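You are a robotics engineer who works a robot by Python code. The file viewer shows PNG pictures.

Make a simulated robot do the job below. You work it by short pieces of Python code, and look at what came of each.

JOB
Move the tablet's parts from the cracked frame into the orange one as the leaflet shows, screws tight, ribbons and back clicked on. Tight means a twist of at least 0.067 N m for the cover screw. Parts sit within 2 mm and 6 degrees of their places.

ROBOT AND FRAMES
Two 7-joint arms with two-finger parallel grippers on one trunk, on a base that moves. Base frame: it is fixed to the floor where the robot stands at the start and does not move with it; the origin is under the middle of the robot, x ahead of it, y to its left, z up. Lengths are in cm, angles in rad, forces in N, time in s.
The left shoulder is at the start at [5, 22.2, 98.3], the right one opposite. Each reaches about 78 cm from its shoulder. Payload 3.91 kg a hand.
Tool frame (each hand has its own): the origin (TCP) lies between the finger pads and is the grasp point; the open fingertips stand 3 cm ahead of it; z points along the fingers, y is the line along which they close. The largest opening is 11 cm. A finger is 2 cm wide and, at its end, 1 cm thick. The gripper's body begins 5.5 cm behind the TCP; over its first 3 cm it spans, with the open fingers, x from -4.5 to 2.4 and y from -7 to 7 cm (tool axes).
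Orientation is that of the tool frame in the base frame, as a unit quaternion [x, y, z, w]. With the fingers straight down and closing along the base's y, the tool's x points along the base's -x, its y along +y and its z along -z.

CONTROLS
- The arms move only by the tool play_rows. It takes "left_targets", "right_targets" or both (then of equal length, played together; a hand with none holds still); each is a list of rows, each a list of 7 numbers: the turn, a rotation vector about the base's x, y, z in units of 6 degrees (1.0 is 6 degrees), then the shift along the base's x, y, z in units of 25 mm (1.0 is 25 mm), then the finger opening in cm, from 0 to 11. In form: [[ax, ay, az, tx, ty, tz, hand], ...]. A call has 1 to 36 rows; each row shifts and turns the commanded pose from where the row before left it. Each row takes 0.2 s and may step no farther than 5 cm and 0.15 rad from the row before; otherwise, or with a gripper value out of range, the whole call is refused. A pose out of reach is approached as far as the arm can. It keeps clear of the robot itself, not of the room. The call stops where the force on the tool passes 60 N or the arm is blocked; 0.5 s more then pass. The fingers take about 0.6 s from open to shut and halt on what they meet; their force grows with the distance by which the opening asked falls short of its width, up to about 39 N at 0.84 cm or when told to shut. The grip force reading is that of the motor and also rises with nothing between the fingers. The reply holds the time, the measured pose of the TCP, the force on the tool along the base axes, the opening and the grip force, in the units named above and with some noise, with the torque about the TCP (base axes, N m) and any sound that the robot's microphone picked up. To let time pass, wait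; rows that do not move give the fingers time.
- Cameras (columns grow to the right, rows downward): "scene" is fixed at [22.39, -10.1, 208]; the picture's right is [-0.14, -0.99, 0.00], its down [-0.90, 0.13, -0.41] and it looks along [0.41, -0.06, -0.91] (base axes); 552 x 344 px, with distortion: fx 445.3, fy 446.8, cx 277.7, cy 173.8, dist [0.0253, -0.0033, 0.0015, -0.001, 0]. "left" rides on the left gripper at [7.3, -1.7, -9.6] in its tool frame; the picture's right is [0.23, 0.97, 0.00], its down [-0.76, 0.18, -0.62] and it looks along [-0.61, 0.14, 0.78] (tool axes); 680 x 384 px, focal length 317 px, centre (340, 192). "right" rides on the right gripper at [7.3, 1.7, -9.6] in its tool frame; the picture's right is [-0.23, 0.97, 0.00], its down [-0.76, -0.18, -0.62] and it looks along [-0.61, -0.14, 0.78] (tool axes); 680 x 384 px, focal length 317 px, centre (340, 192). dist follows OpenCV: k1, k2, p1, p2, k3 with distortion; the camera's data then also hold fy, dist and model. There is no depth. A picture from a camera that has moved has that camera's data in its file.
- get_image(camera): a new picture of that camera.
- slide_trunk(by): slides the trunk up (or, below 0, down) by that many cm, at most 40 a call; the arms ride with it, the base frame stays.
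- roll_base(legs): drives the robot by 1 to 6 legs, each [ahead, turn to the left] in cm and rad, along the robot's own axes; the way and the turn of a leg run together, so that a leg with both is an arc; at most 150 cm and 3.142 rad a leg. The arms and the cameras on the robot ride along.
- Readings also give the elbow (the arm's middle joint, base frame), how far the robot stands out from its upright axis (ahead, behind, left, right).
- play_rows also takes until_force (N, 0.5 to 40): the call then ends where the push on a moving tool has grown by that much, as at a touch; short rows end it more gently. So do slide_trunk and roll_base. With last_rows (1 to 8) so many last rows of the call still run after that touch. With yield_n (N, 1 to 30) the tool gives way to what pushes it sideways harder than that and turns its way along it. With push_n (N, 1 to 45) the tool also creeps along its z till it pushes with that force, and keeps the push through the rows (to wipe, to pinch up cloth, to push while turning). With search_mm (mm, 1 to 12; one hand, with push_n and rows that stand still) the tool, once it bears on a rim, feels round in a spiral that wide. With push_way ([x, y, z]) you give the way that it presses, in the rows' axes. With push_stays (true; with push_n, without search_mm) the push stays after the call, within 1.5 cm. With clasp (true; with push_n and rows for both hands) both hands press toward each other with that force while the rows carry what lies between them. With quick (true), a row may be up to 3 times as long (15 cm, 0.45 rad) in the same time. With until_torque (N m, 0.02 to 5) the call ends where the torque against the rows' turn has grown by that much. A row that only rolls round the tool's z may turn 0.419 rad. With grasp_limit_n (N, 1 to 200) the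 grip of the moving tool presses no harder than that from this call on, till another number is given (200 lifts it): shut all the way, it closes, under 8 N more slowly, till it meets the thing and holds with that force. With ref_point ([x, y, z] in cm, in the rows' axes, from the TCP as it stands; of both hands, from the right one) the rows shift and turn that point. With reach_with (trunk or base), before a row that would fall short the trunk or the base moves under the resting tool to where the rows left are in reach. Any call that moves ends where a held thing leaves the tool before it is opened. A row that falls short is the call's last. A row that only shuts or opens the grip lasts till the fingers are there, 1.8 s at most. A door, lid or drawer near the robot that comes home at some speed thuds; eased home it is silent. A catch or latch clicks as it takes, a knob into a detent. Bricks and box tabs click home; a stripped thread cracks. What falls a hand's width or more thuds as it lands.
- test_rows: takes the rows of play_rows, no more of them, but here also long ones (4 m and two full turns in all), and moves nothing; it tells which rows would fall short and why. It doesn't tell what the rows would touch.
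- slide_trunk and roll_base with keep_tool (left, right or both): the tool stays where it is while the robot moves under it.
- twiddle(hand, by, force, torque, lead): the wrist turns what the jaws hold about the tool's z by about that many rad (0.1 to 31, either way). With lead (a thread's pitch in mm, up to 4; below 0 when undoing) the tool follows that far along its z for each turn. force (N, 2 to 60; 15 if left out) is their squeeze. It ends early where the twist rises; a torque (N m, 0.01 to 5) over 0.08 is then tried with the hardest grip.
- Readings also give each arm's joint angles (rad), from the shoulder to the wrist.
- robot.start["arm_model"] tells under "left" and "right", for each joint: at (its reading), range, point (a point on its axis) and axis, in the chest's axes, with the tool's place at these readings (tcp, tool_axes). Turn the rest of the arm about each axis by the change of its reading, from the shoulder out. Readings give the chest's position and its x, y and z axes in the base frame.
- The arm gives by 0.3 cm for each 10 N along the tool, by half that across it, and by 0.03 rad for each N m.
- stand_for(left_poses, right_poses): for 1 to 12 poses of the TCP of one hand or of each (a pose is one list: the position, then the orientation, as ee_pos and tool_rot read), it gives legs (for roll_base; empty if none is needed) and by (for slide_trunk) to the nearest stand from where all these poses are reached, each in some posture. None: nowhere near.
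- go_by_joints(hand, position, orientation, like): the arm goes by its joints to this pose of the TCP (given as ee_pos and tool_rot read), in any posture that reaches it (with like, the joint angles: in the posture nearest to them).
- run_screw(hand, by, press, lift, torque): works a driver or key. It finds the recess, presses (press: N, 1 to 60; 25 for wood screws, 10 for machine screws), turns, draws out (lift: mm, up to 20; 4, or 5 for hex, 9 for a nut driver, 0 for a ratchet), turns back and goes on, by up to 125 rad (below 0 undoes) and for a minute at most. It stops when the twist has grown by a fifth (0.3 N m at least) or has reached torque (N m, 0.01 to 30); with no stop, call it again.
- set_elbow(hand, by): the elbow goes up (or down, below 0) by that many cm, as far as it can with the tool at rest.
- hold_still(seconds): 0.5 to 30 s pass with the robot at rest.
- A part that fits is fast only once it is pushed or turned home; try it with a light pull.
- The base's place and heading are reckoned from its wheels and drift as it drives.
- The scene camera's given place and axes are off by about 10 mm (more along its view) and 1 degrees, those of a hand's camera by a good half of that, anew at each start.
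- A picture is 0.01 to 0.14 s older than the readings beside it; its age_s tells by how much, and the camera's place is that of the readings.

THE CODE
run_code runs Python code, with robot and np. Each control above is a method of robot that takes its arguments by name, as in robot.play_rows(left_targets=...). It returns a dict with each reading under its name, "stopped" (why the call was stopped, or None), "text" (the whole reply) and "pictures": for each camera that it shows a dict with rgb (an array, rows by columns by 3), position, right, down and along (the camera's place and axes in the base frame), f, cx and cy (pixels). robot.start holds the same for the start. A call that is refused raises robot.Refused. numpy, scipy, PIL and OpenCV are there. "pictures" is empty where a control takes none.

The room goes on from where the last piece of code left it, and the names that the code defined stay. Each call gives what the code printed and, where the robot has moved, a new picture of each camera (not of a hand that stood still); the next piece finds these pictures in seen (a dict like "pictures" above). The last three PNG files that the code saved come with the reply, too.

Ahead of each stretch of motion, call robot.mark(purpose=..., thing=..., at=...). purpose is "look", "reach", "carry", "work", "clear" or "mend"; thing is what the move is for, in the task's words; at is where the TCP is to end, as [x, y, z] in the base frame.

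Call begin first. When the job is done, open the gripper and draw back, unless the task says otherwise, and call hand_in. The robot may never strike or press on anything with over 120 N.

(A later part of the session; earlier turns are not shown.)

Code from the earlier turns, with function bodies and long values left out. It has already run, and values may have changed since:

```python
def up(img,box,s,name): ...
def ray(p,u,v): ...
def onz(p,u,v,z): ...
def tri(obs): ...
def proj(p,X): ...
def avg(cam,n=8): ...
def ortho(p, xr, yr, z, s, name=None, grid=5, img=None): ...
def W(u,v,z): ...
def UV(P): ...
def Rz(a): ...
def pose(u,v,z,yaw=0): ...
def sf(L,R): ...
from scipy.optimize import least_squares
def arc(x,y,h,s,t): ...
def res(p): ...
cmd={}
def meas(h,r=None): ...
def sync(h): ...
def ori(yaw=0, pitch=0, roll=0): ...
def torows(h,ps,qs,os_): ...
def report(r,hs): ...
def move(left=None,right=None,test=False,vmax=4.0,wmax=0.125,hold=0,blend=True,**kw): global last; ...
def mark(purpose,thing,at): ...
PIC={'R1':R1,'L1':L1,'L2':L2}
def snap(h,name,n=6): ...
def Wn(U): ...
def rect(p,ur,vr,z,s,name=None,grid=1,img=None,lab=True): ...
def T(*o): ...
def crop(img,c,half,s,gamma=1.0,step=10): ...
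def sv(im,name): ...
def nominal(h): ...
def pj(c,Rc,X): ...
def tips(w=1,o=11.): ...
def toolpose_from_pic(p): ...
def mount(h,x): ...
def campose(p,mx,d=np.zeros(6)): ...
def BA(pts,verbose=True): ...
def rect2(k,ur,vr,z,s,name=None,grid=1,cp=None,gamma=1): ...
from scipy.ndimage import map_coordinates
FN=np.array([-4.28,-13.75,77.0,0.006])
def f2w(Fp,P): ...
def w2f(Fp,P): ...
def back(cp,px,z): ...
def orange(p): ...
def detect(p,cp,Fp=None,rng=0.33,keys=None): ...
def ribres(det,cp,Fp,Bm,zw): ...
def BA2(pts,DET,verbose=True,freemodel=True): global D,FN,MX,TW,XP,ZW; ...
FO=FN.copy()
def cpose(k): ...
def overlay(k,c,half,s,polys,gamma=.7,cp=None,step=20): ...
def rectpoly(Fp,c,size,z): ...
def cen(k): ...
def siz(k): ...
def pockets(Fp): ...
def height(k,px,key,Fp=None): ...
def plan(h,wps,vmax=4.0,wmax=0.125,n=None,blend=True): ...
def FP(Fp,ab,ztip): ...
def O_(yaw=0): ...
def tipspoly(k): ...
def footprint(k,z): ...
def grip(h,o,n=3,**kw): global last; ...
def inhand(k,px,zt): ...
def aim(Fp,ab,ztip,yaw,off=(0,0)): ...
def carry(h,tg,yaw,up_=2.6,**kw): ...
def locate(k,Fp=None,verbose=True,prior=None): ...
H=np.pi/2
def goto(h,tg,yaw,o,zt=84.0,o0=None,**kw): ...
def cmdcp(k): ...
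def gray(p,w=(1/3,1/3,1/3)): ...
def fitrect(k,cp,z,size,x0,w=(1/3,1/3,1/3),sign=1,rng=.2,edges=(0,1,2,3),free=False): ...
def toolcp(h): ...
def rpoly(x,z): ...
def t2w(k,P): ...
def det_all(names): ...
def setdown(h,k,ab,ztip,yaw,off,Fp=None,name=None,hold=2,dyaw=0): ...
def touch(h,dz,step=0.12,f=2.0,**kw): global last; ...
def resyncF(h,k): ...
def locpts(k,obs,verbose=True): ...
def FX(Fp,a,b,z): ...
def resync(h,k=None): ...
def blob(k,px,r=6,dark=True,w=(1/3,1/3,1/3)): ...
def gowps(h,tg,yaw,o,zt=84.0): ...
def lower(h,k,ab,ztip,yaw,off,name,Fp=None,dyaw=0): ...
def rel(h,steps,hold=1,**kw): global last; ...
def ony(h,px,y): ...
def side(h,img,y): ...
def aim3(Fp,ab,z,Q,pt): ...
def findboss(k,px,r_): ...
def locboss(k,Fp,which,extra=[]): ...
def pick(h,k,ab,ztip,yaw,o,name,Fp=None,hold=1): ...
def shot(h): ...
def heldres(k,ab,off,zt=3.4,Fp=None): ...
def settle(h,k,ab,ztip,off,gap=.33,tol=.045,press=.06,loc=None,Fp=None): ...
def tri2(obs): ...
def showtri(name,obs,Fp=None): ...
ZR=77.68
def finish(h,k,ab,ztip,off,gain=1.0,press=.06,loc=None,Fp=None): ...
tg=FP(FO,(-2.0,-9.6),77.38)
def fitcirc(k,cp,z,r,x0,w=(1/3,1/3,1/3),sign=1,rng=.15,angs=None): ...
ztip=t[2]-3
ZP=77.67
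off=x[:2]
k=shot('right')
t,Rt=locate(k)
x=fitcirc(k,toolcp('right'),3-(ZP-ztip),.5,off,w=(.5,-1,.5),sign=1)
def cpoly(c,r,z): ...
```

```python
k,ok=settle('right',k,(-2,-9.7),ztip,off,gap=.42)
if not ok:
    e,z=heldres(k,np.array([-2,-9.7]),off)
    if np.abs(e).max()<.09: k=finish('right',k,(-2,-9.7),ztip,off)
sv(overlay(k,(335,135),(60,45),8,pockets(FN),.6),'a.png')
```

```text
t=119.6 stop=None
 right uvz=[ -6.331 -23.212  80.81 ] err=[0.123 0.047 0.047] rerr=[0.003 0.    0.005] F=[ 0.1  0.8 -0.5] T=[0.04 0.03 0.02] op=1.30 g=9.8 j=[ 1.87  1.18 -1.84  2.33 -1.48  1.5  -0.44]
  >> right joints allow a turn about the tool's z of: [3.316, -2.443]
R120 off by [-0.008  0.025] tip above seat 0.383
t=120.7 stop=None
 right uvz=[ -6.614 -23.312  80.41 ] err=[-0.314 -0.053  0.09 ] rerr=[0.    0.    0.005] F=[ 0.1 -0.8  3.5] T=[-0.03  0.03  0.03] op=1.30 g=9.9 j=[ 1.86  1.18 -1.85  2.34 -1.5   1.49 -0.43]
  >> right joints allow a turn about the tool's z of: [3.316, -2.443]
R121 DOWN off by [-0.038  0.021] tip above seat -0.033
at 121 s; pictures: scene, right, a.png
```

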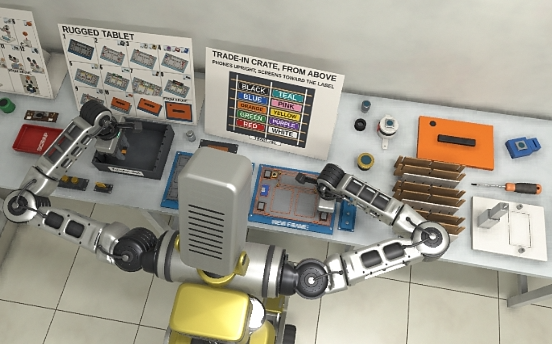

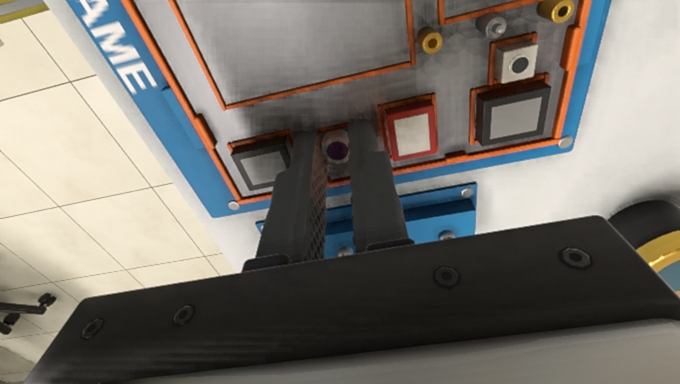

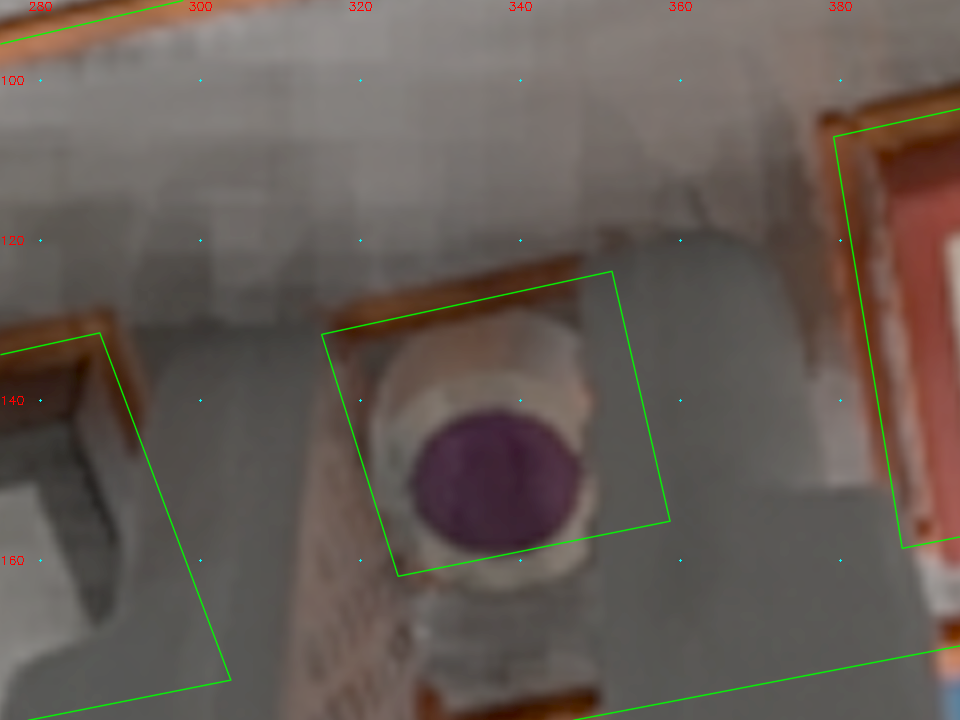

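```python
mark('clear','purple motor',cmd['right'][0]+[0,0,1.3])
grip('right',1.75,2)
k=shot('right');locate(k,verbose=False)
x=fitcirc(k,cpose(k),ZP,.48,f2w(FN,[-2,-9.7,0])[0,:2],w=(.5,-1,.5));print('purple at',w2f(FN,[*x[:2],0])[0][:2])
tg=FP(FO,(2.3,-3.7),77.74)
mark('reach','right ribbon',tg)
move(right=gowps('right',tg,-H,4.1,zt=83.4),hold=1)
k=shot('right');t,Rt=locboss(k,FO,[1])
sv(overlay(k,(335,130),(110,100),5,[(rectpoly(FO,(2.3,-3.8),(3.4,1.2),77.8),(0,255,0))]+footprint(k,77.6),.7),'a.png')
```

```text
t=121.5 stop=None
 right uvz=[ -6.592 -23.316  80.39 ] err=[-0.291 -0.056  0.07 ] rerr=[ 0.002 -0.001  0.004] F=[ 0.6 -0.2  2.8] T=[-0.02 -0.04 -0.01] op=1.80 g=0.3 j=[ 1.86  1.18 -1.85  2.34 -1.5   1.49 -0.43]
  >> right joints allow a turn about the tool's z of: [3.316, -2.443]
circ R122 [ -6.353 -23.359   0.462] 36 0.0064
purple at [-2.016 -9.653]
t=124.4 stop=None
 right uvz=[-1.956 10.501 80.91 ] err=[-0.103 -0.069  0.17 ] rerr=[0.006 0.001 0.005] F=[1.  0.8 4. ] T=[-0.06  0.01 -0.01] op=4.07 g=0.0 j=[ 1.78 -0.06 -1.74  1.54 -1.35  1.4  -0.  ]
  >> right joints allow a turn about the tool's z of: [3.316, -2.967]
[array([348.441, 185.422])]
R123 res px [ 0.  -0.1] d [ 0.043  0.085 -0.07   0.    -0.     0.   ] 
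  tcp [-1.923 10.611 80.813] minus cmd [-0.07   0.041  0.073]
at 124 s; pictures: scene, right, a.png
```

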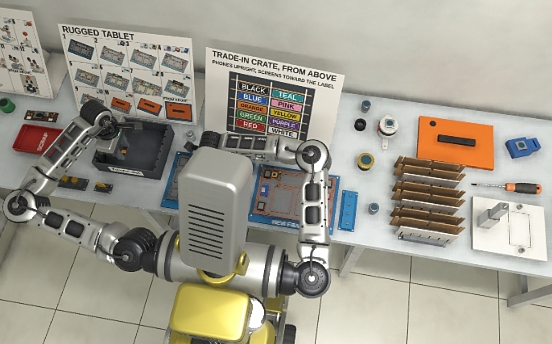

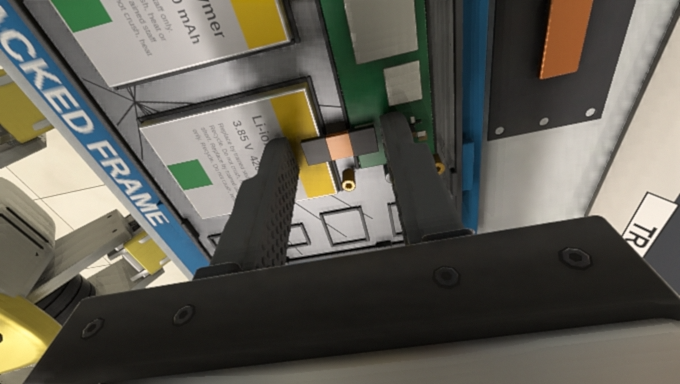

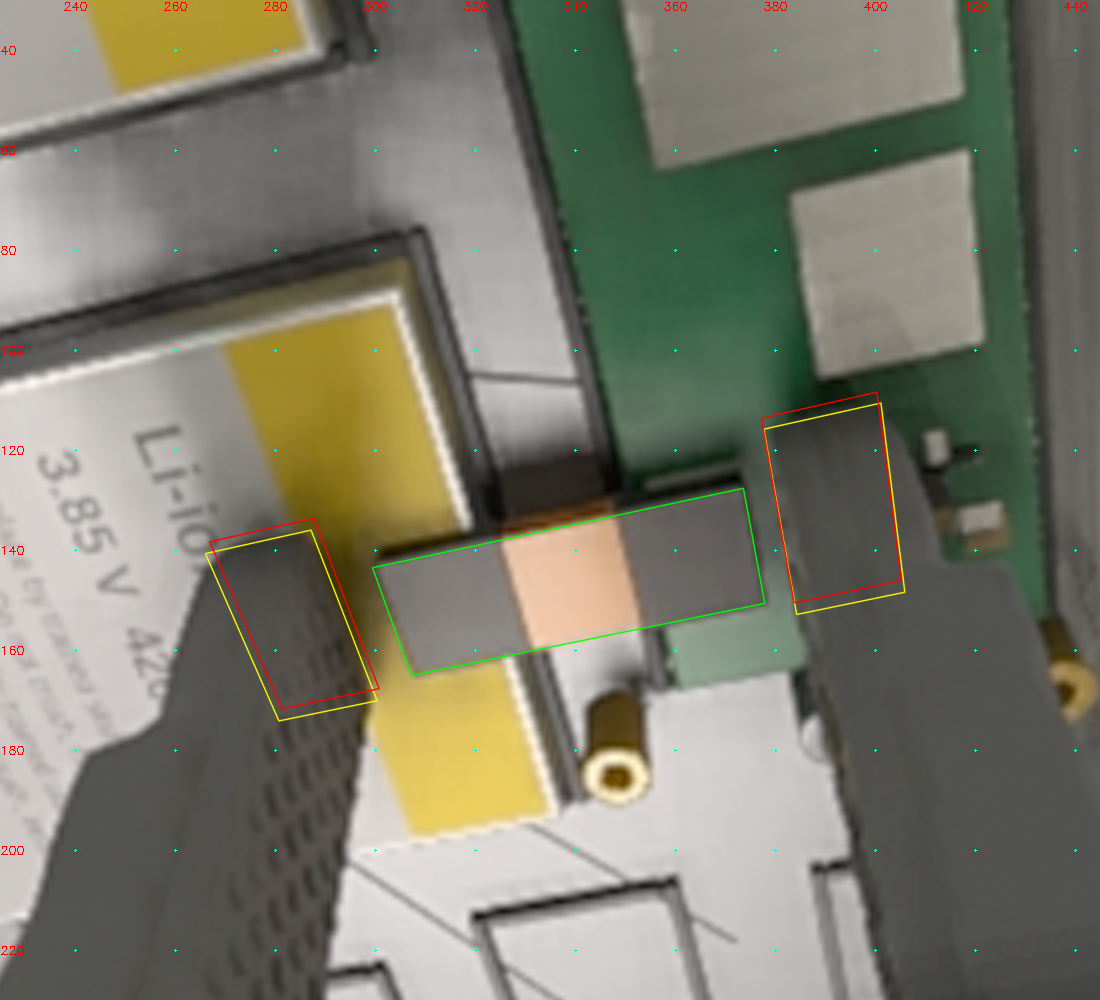

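```python
grip('right',3.0)
kR=shot('right');t,Rt=locboss(kR,FO,[1]);RIBR_ZTIP=t[2]-3
xr=fitrect(kR,toolcp('right'),3-(77.8-RIBR_ZTIP),(1.2,1.06),[-.1,0,0],w=(1,0,-1),free=True)
tg=FP(FO,(1.3,-9.6),77.3)
mark('carry','right ribbon',tg)
p0=cmd['right'][0]
move(right=[(p0+[0,0,.9],None,None,.7),(FP(FO,(2.0,-5.5),79.5),None,None,1.8),(FP(FO,(1.4,-8.8),79.3),None,None,2.2),(tg+[0,0,.7],None,None,1.4),(tg,None,None,.5)],hold=2)
k=shot('right');t,Rt=locboss(k,FO,[0,1])
xr=fitrect(k,toolcp('right'),3-(77.8-RIBR_ZTIP),(1.2,1.06),[-.1,0,0],w=(1,0,-1),free=True)
sv(overlay(k,(335,135),(80,60),6,pockets(FO),.6),'a.png')
```

```text
t=125.4 stop=None
 right uvz=[-1.943 10.495 80.91 ] err=[-0.091 -0.076  0.17 ] rerr=[ 0.007 -0.     0.005] F=[0.5 0.3 5.8] T=[-0.05  0.05  0.  ] op=3.34 g=13.1 j=[ 1.78 -0.05 -1.74  1.55 -1.35  1.39 -0.  ]
  >> right joints allow a turn about the tool's z of: [3.316, -2.967]
[array([348.164, 185.5  ])]
R124 res px [ 0.  -0.1] d [ 0.04   0.087 -0.07   0.    -0.     0.   ] 
  tcp [-1.91  10.606 80.814] minus cmd [-0.058  0.035  0.074]
fit R124 [-0.104 -0.036 -0.001  1.319  1.071] n 48 med res 0.0029
t=127.5 stop=None
 right uvz=[-3.024  4.526 80.47 ] err=[-0.14 -0.15  0.17] rerr=[0.004 0.002 0.004] F=[0.  0.  3.7] T=[-0.07  0.05  0.  ] op=3.34 g=13.6 j=[ 1.79  0.14 -1.76  1.79 -1.39  1.37  0.04]
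  >> right joints allow a turn about the tool's z of: [3.665, -2.967]
[array([463.878,  30.462]), array([342.174,  60.63 ])]
R125 res px [-0.2 -0.   0.2 -0.1] d [ 0.049  0.063 -0.125 -0.     0.    -0.   ] 
  tcp [-3.029  4.589 80.307] minus cmd [-0.145 -0.087  0.007]
fit R125 [-0.119 -0.036  0.005  1.293  1.072] n 48 med res 0.0016
at 128 s; pictures: scene, right, a.png
```

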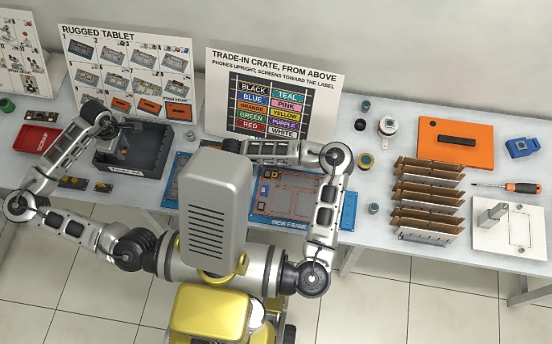

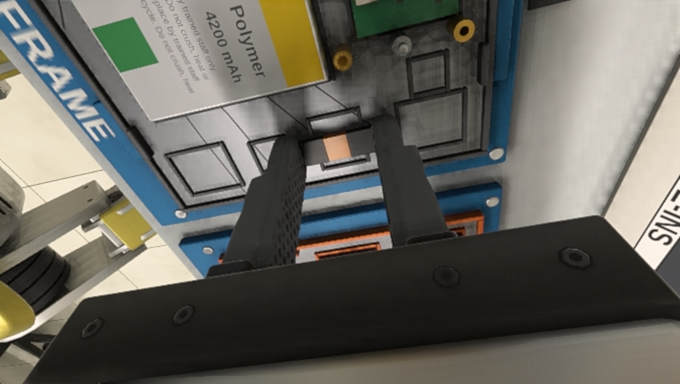

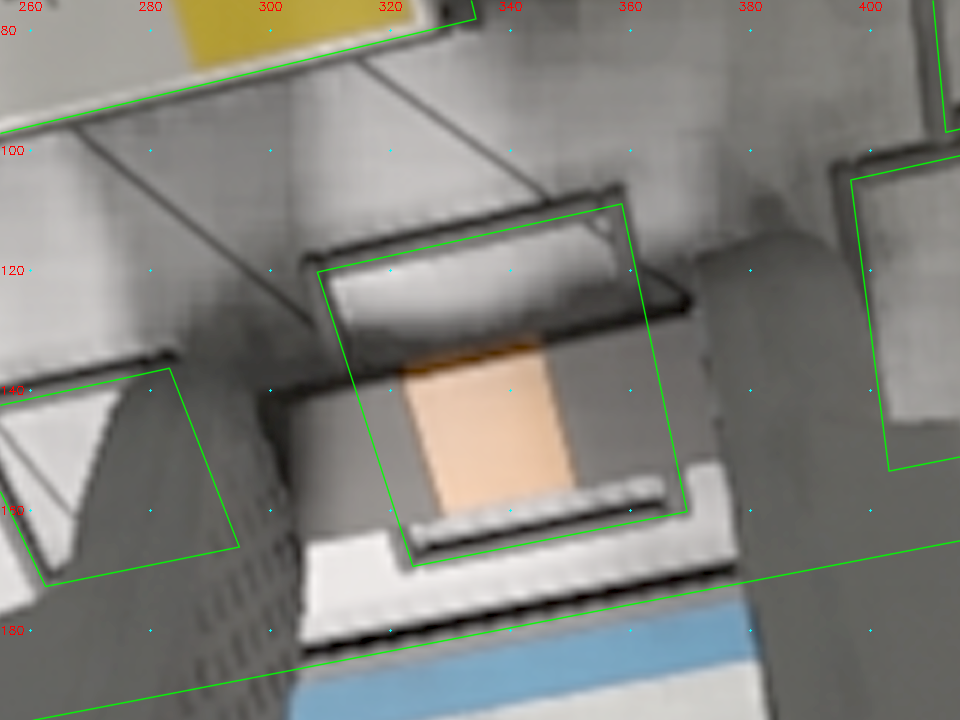

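```python
RIBR_PARK=tipspoly(k)[0].copy();RIBR_OFF=xr[:2].copy()
mark('clear','right ribbon',cmd['right'][0]+[0,0,1.3])
grip('right',4.0,2)
tg=FP(FO,(-2.4,-3.8),77.38)
mark('reach','right battery',tg)
move(right=gowps('right',tg,0,6.55,zt=83.2),hold=1,wmax=.14)
k=shot('right');t,Rt=locboss(k,FO,[1,3])
sv(overlay(k,(335,130),(190,125),4,pockets(FO)+footprint(k,77.3),.7),'a.png')
```

```text
t=128.7 stop=None
 right uvz=[-3.034  4.523 80.48 ] err=[-0.15  -0.153  0.18 ] rerr=[ 0.004 -0.001  0.004] F=[0.2 0.1 0.4] T=[-0.    0.01 -0.03] op=4.04 g=0.1 j=[ 1.79  0.14 -1.76  1.79 -1.39  1.37  0.04]
  >> right joints allow a turn about the tool's z of: [3.665, -2.967]
t=132.6 stop=None
 right uvz=[-6.584 10.404 80.44 ] err=[-0.031 -0.093  0.06 ] rerr=[0.001 0.004 0.   ] F=[ 0.3 -0.2 -1.3] T=[ 0.01 -0.02  0.  ] op=6.53 g=0.0 j=[ 1.69 -0.05 -1.64  1.71 -1.46  1.48 -1.39]
  >> right joints allow a turn about the tool's z of: [4.712, -1.571]
[array([321.901, 235.827]), array([557.367, 195.092])]
R126 res px [-0.2 -0.   0.  -0.2] d [-0.204 -0.055 -0.109 -0.001  0.001  0.001] 
  tcp [-6.89  10.353 80.295] minus cmd [-0.337 -0.143 -0.085]
at 133 s; pictures: scene, right, a.png
```

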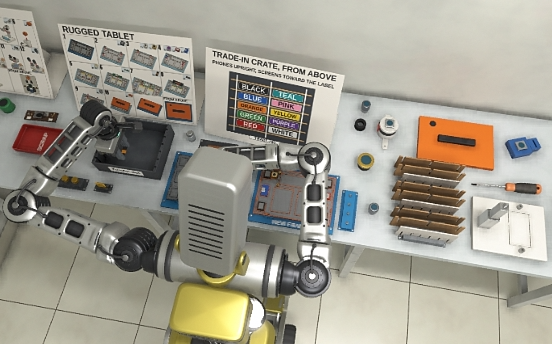

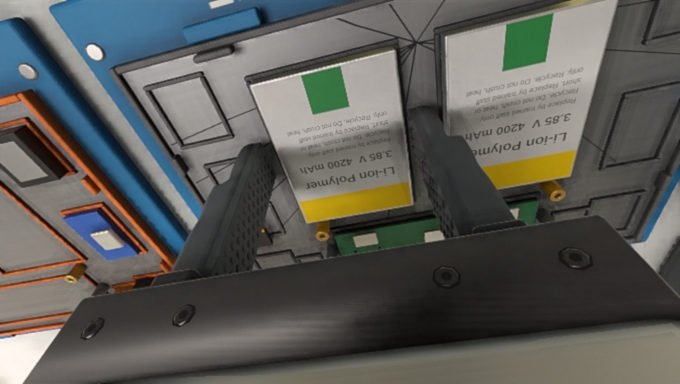

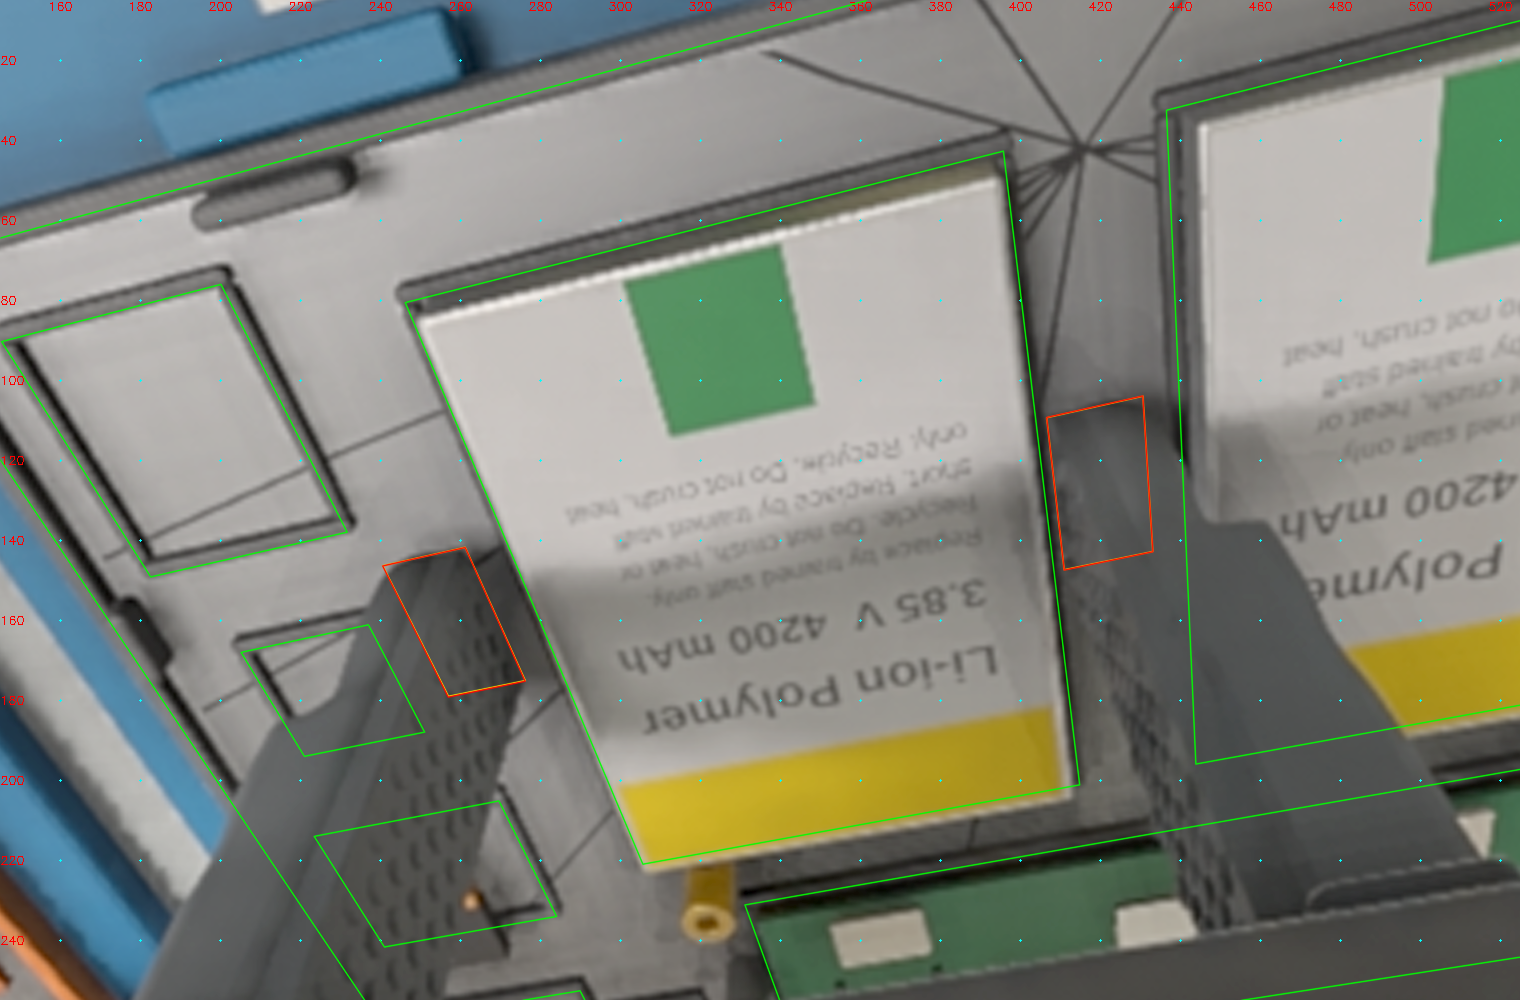

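```python
grip('right',5.35)
k=shot('right');kb=k
for z in(2.7,2.85,3.0):
    x=fitrect(k,toolcp('right'),z,(7.8,5.8),[-.3,0,0],w=(.5,.5,0),free=True,rng=.2)
z=2.85;x=fitrect(k,toolcp('right'),z,(7.8,5.8),[-.3,0,0],w=(.5,.5,0),free=True,rng=.2)
t,Rt=locate(k)
sv(overlay(k,(335,135),(110,105),5,[(t2w(k,rpoly(x,z)),(255,0,0))]+pockets(FO),.7),'a.png')
```

```text
t=133.6 stop=None
 right uvz=[-6.764 10.409 80.45 ] err=[-0.211 -0.087  0.07 ] rerr=[0.006 0.003 0.004] F=[-0.8  2.7 -0.2] T=[ 0.06 -0.02  0.04] op=5.74 g=16.4 j=[ 1.69 -0.05 -1.64  1.71 -1.46  1.47 -1.39]
  >> right joints allow a turn about the tool's z of: [4.712, -1.571]
fit R127 [-0.314  0.005  0.003  7.726  5.719] n 47 med res 0.0048
fit R127 [-0.405 -0.016  0.003  7.821  5.789] n 47 med res 0.005
fit R127 [-0.427 -0.036  0.001  7.778  5.863] n 36 med res 0.0051
fit R127 [-0.405 -0.016  0.003  7.821  5.789] n 47 med res 0.005
R127 n 83 rms 0.0169 d [-0.038  0.05   0.011  0.001  0.002  0.001] sd [0.027 0.038 0.045 0.001 0.001 0.001] 
  tcp [-6.835 10.476 80.415] minus cmd [-0.282 -0.02   0.035] rot [0.006 0.005 0.003]
at 134 s; pictures: scene, right, a.png
```

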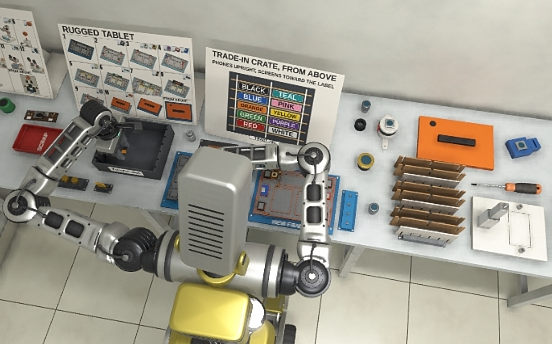

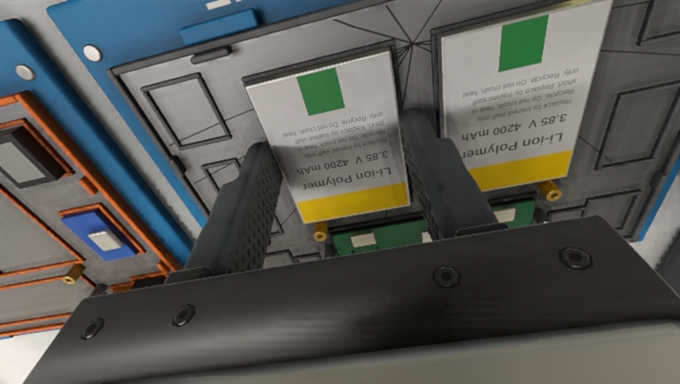

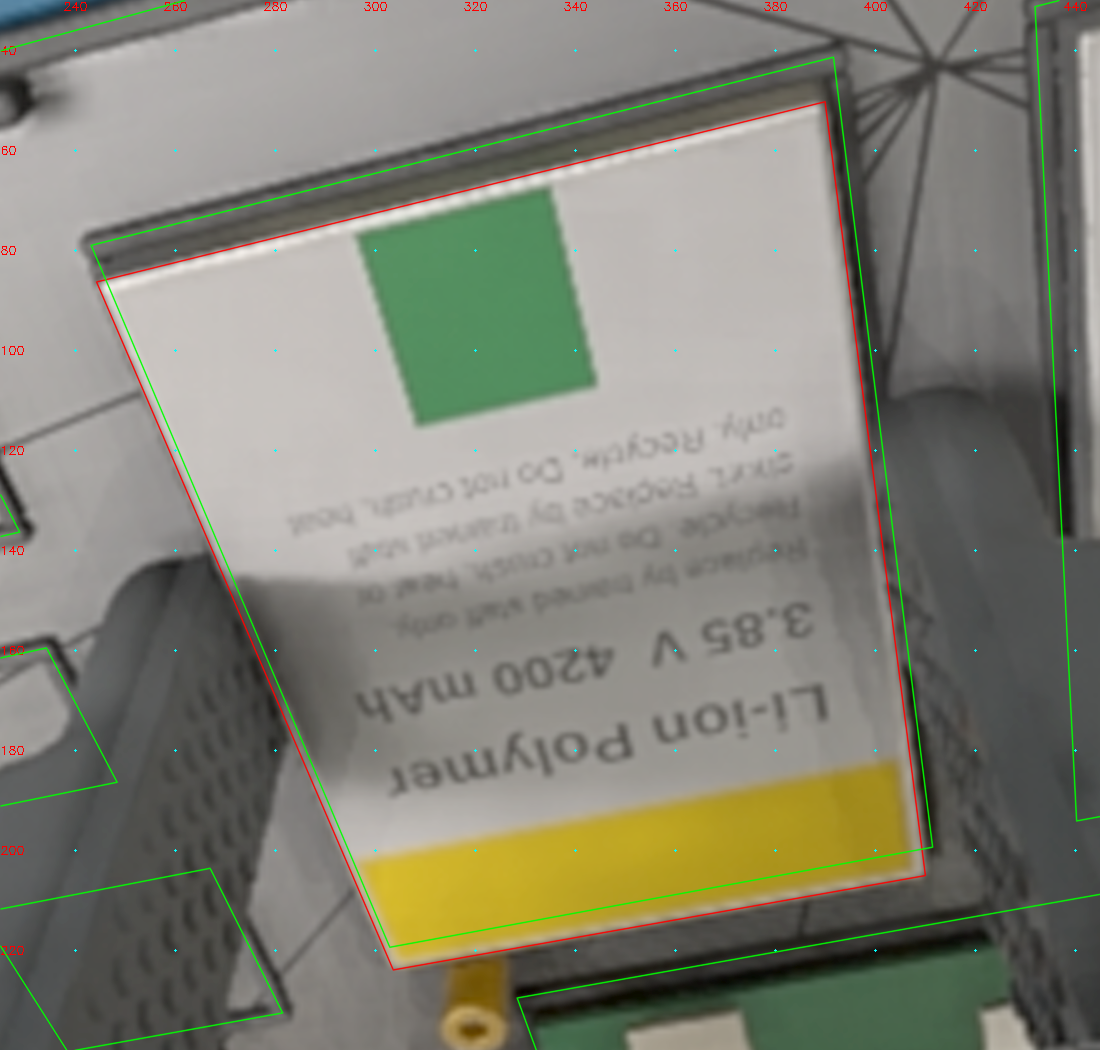

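```python
off=x[:2].copy();ztip=77.41
def yawerr(k,xyaw,nom,Fp=None):
    Fp=FN if Fp is None else Fp
    t,Rt=tipspoly(k);d=Rt.apply([np.cos(xyaw),np.sin(xyaw),0]);a=np.arctan2(d[1],d[0])-Fp[3]
    return (a+np.pi/4)%(np.pi/2)-np.pi/4
mark('carry','right battery',aim(FN,(-2.3,-3.8),ztip,0,off))
carry('right',aim(FN,(-2.3,-3.8),ztip+1.0,0,off),0,up_=3.0,hold=1)
k=shot('right');t,Rt=locate(k)
x=fitrect(k,toolcp('right'),2.85,(7.8,5.8),[*off,0],w=(0,0,1),free=True,rng=.12)
x=fitrect(k,toolcp('right'),2.85,(7.8,5.8),[*off,0],w=(.5,.5,0),free=True,rng=.12)
print(heldres(k,np.array([-2.3,-3.8]),off),'yaw',yawerr(k,x[2],0))
sv(overlay(k,(335,135),(110,105),5,[(t2w(k,rpoly(np.array([*off,.003,7.82,5.79]),2.85)),(255,0,0))]+pockets(FN),.7),'a.png')
```

```text
t=136.4 stop=None
 right uvz=[ -7.11 -17.73  81.28] err=[-0.101 -0.244 -0.13 ] rerr=[0.001 0.004 0.   ] F=[-0.3 -0.2 -1.4] T=[0.04 0.02 0.02] op=5.74 g=16.1 j=[ 1.7   0.99 -1.64  2.35 -1.49  1.55 -1.78]
  >> right joints allow a turn about the tool's z of: [4.712, -1.222]
R128 n 193 rms 0.0118 d [0.006 0.015 0.058 0.    0.001 0.002] sd [0.004 0.006 0.004 0.001 0.001 0.   ] 
  tcp [ -7.169 -17.678  81.33 ] minus cmd [-0.16  -0.193 -0.08 ] rot [0.003 0.005 0.002]
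fit R128 [-0.411 -0.021  0.002  7.826  5.768] n 48 med res 0.0063
fit R128 [-0.403 -0.02   0.002  7.81   5.77 ] n 48 med res 0.0063
(array([-0.178, -0.184]), np.float64(78.33012037525218)) yaw 6.610268017004373e-05
at 136 s; pictures: scene, right, a.png
```

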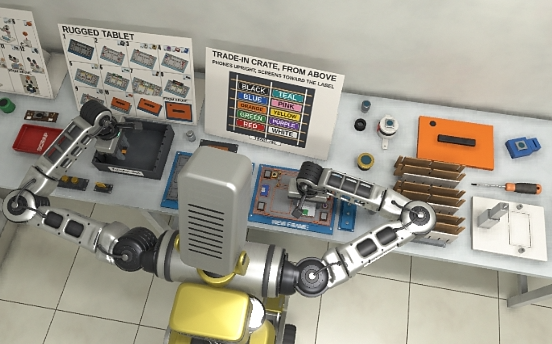

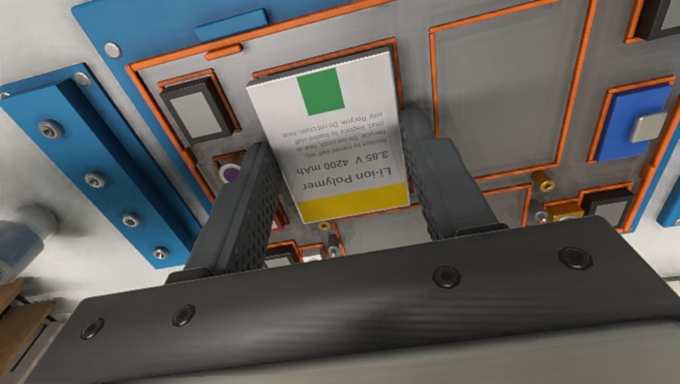

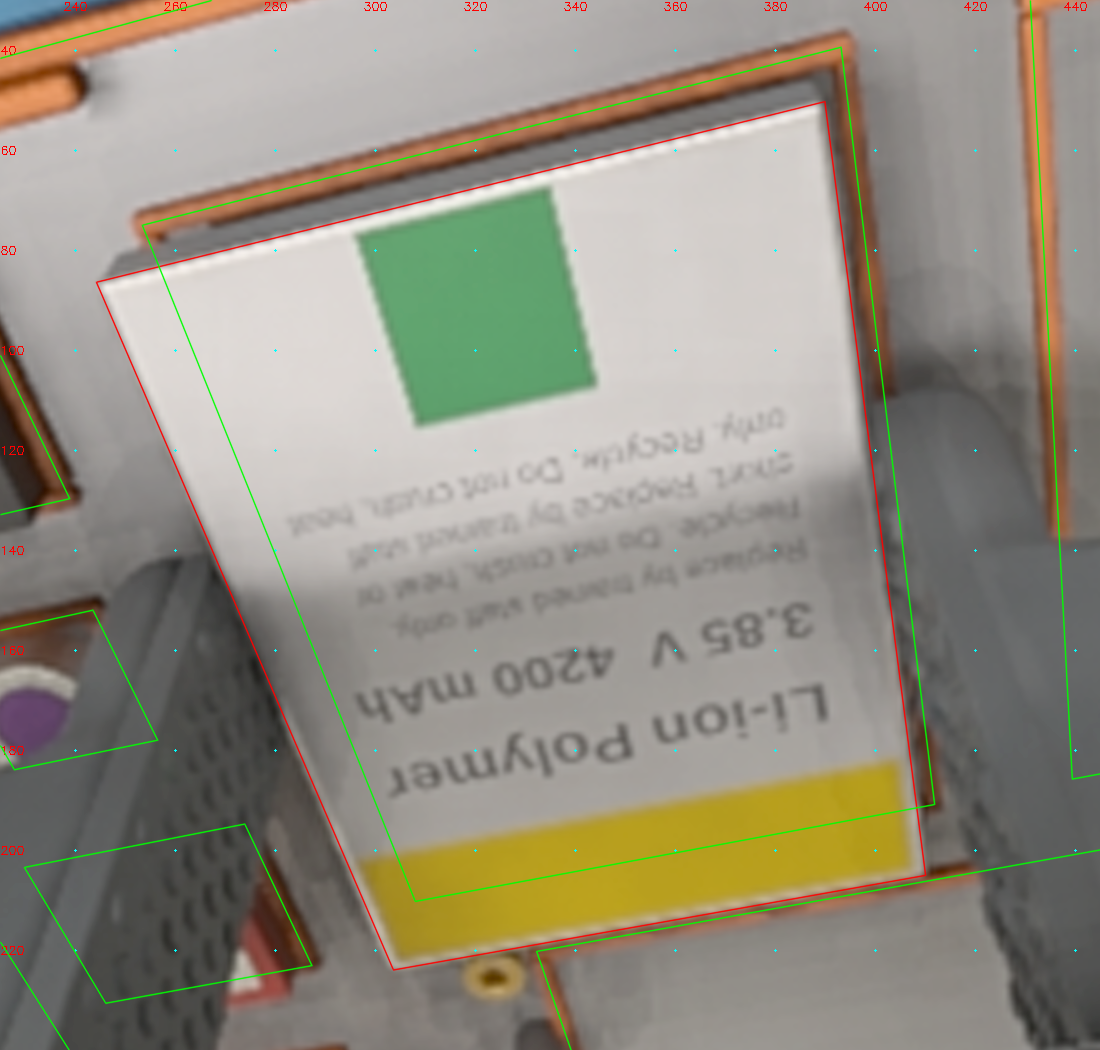

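```python
def seat(h,k,ab,ztip,off,gap=.42,**kw):
    k,ok=settle(h,k,ab,ztip,off,gap=gap,**kw)
    if not ok:
        e,z=heldres(k,np.array(ab),off,Fp=kw.get('Fp'))
        if np.abs(e).max()<.09: k=finish(h,k,ab,ztip,off,loc=kw.get('loc'),Fp=kw.get('Fp'));ok=True
    return k,ok
k,ok=seat('right',k,(-2.3,-3.8),ztip,off)
print('yaw',yawerr(k,.002,0))
sv(overlay(k,(335,135),(110,105),5,pockets(FN),.7),'a.png')
```

```text
t=137.7 stop=None
 right uvz=[ -6.935 -17.454  80.96 ] err=[-0.104 -0.152  0.05 ] rerr=[0.001 0.004 0.   ] F=[ 0.7 -0.5 -0.5] T=[-0.03 -0.01  0.  ] op=5.74 g=16.6 j=[ 1.68  0.97 -1.65  2.34 -1.51  1.54 -1.77]
  >> right joints allow a turn about the tool's z of: [4.712, -1.222]
R129 off by [0.035 0.116] tip above seat 0.421
yaw -0.0006397072157091621
at 138 s; pictures: scene, right, a.png
```

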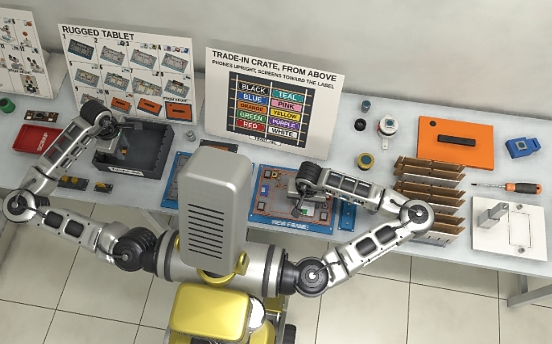

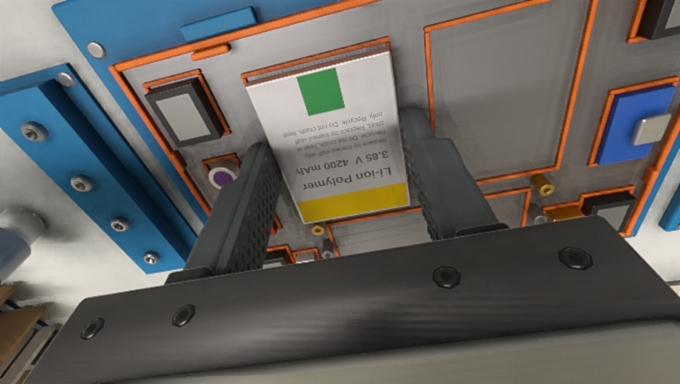

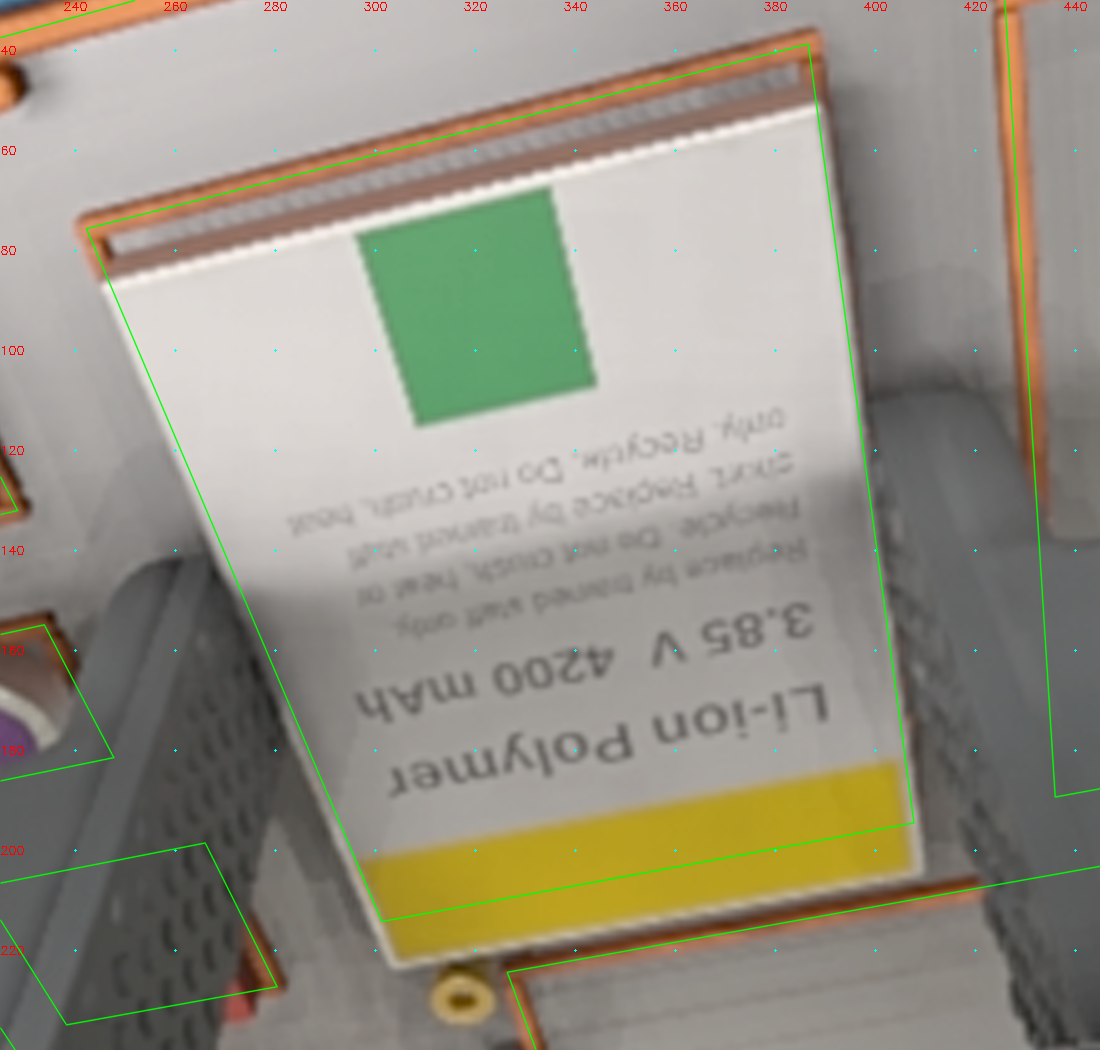

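```python
def nudge(h,k,ab,off,gain=.85,dz=0,loc=None,Fp=None):
    loc=loc or (lambda k:locate(k,verbose=False));ab=np.array(ab,float)
    e,z=heldres(k,ab,off,Fp=Fp);resync(h,k)
    rel(h,[(-e[0]*gain*w,-e[1]*gain*w,-dz*w) for w in(.4,.35,.25)],hold=1)
    k=shot(h);loc(k);e,z=heldres(k,ab,off,Fp=Fp);print(k,'off by',e,'tip',round(z,3));return k,e
k,e=nudge('right',k,(-2.3,-3.8),off,dz=.08)
if np.abs(e).max()<.05:
    k=finish('right',k,(-2.3,-3.8),ztip,off,gain=.3)
sv(overlay(k,(335,135),(110,105),5,pockets(FN),.7),'a.png')
```

```text
t=138.6 stop=None
 right uvz=[ -6.958 -17.514  80.91 ] err=[ 0.028 -0.036  0.159] rerr=[0.001 0.004 0.   ] F=[-0.1 -0.  -1.7] T=[-0.02  0.    0.01] op=5.74 g=16.4 j=[ 1.68  0.98 -1.65  2.34 -1.51  1.54 -1.78]
  >> right joints allow a turn about the tool's z of: [4.712, -1.222]
R130 off by [0.054 0.009] tip 77.783
at 139 s; pictures: scene, a.png
```

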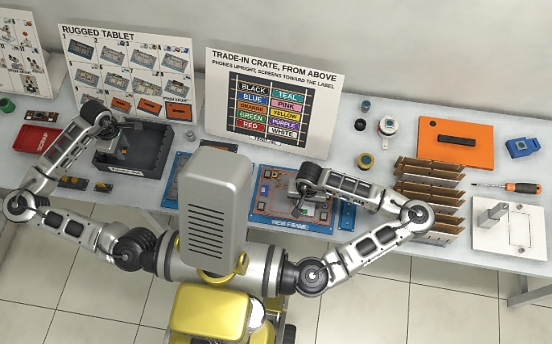

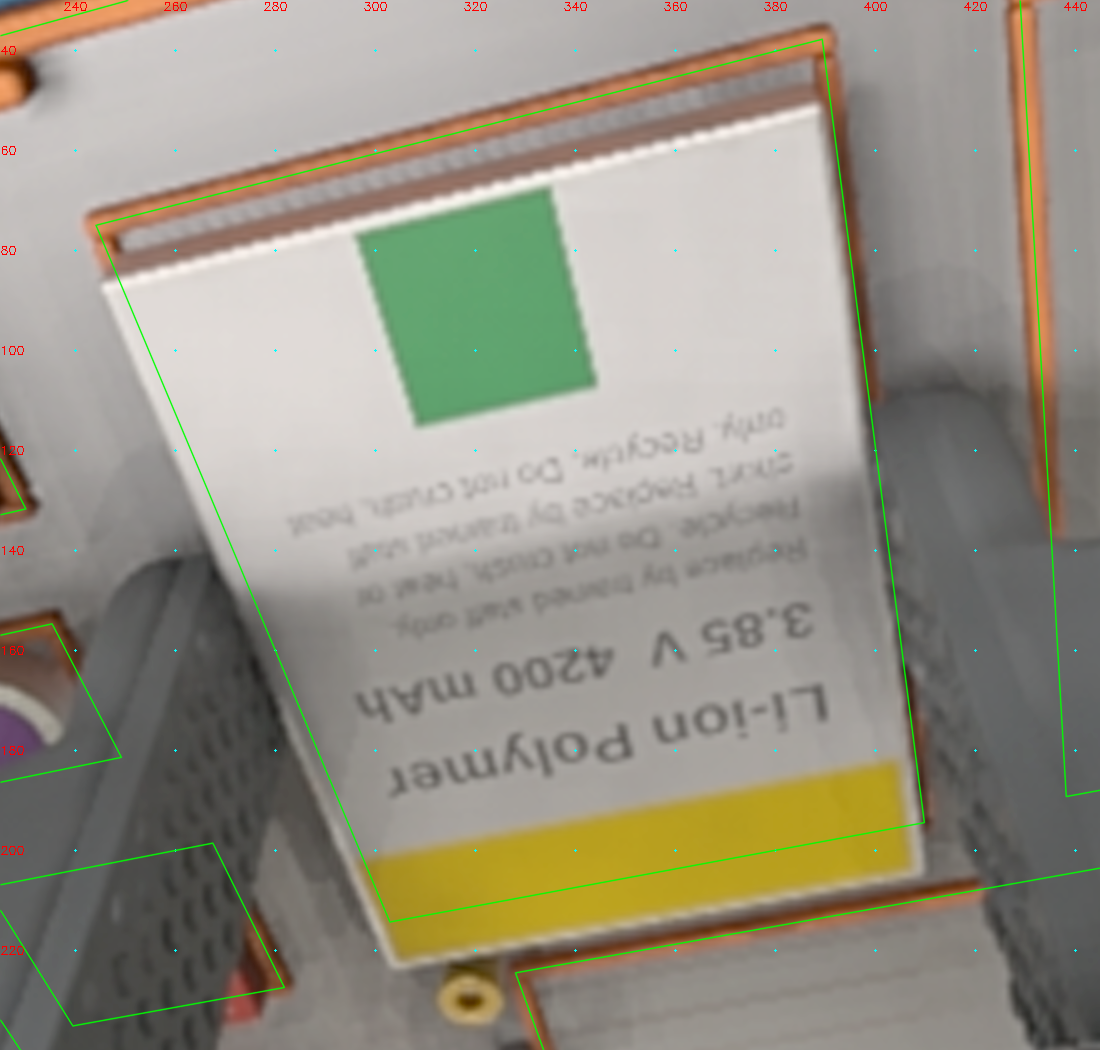

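```python
k=finish('right',k,(-2.3,-3.8),ztip,off,gain=.9)
x=fitrect(k,toolcp('right'),2.85,(7.8,5.8),[*off,0],w=(.5,.5,0),free=True,rng=.12)
sv(overlay(k,(335,135),(110,105),5,pockets(FN),.7),'a.png')
```

```text
t=139.9 stop=None
 right uvz=[ -7.101 -17.559  80.51 ] err=[-0.118 -0.061  0.16 ] rerr=[-0.     0.002  0.002] F=[2.4 0.9 3. ] T=[-0.08  0.03  0.02] op=5.74 g=16.1 j=[ 1.68  0.98 -1.65  2.34 -1.52  1.53 -1.78]
  >> right joints allow a turn about the tool's z of: [4.712, -1.222]
R131 DOWN off by [-0.039 -0.005] tip above seat 0.068
fit R131 [-0.407 -0.027  0.002  7.821  5.768] n 48 med res 0.006
at 140 s; pictures: scene, right, a.png
```

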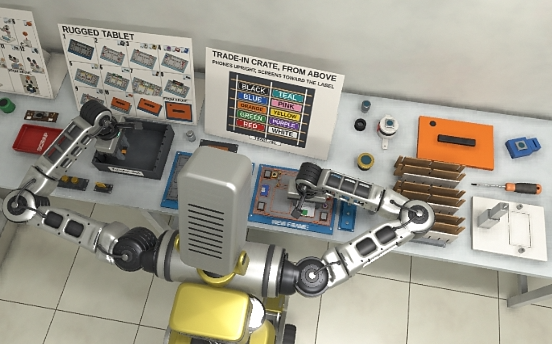

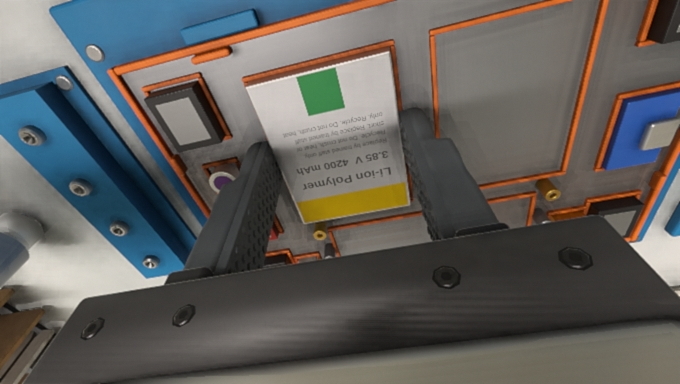

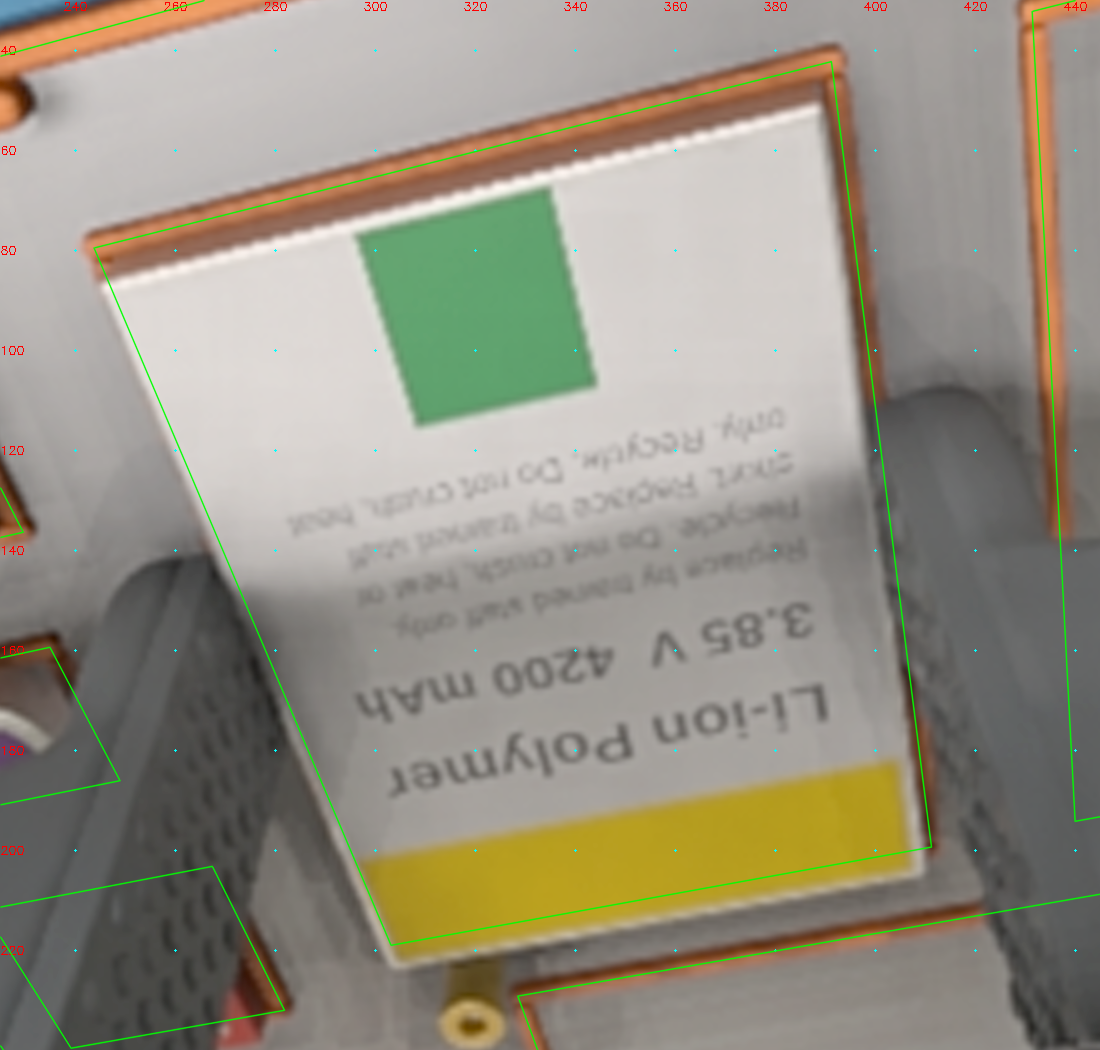

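```python
mark('clear','right battery',cmd['right'][0]+[0,0,1.3])
grip('right',6.4,2)
k=shot('right');t,Rt=locate(k)
for z in(77.5,77.56,77.62):
    x=fitrect(k,cpose(k),z,(7.8,5.8),[*f2w(FN,[-2.3,-3.8,0])[0,:2],FN[3]],w=(.5,.5,0),free=True,rng=.15);print(z,w2f(FN,[*x[:2],0])[0][:2])
sv(np.hstack([crop(PIC[kb]['rgb'],(320,75),(85,45),4,.7),crop(PIC[k]['rgb'],(320,75),(85,45),4,.7)]),'a.png')
```

```text
t=141.1 stop=None
 right uvz=[ -7.089 -17.566  80.5  ] err=[-0.106 -0.068  0.15 ] rerr=[0.001 0.004 0.002] F=[-0.3  0.   0.3] T=[ 0.   -0.01  0.  ] op=6.48 g=0.0 j=[ 1.68  0.98 -1.65  2.34 -1.52  1.53 -1.78]
  >> right joints allow a turn about the tool's z of: [4.712, -1.222]
R132 n 197 rms 0.0204 d [ 0.07   0.056 -0.006  0.002  0.001 -0.   ] sd [0.003 0.005 0.004 0.001 0.001 0.   ] 
  tcp [ -7.025 -17.5    80.474] minus cmd [-0.042 -0.002  0.124] rot [0.002 0.006 0.002]
fit R132 [ -6.604 -17.524  -0.006   7.809   5.807] n 48 med res 0.0046
77.5 [-2.3  -3.82]
fit R132 [ -6.64  -17.516  -0.006   7.772   5.78 ] n 48 med res 0.0046
77.56 [-2.335 -3.812]
fit R132 [ -6.676 -17.507  -0.006   7.735   5.752] n 48 med res 0.0046
77.62 [-2.371 -3.803]
at 141 s; pictures: scene, right, a.png
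```

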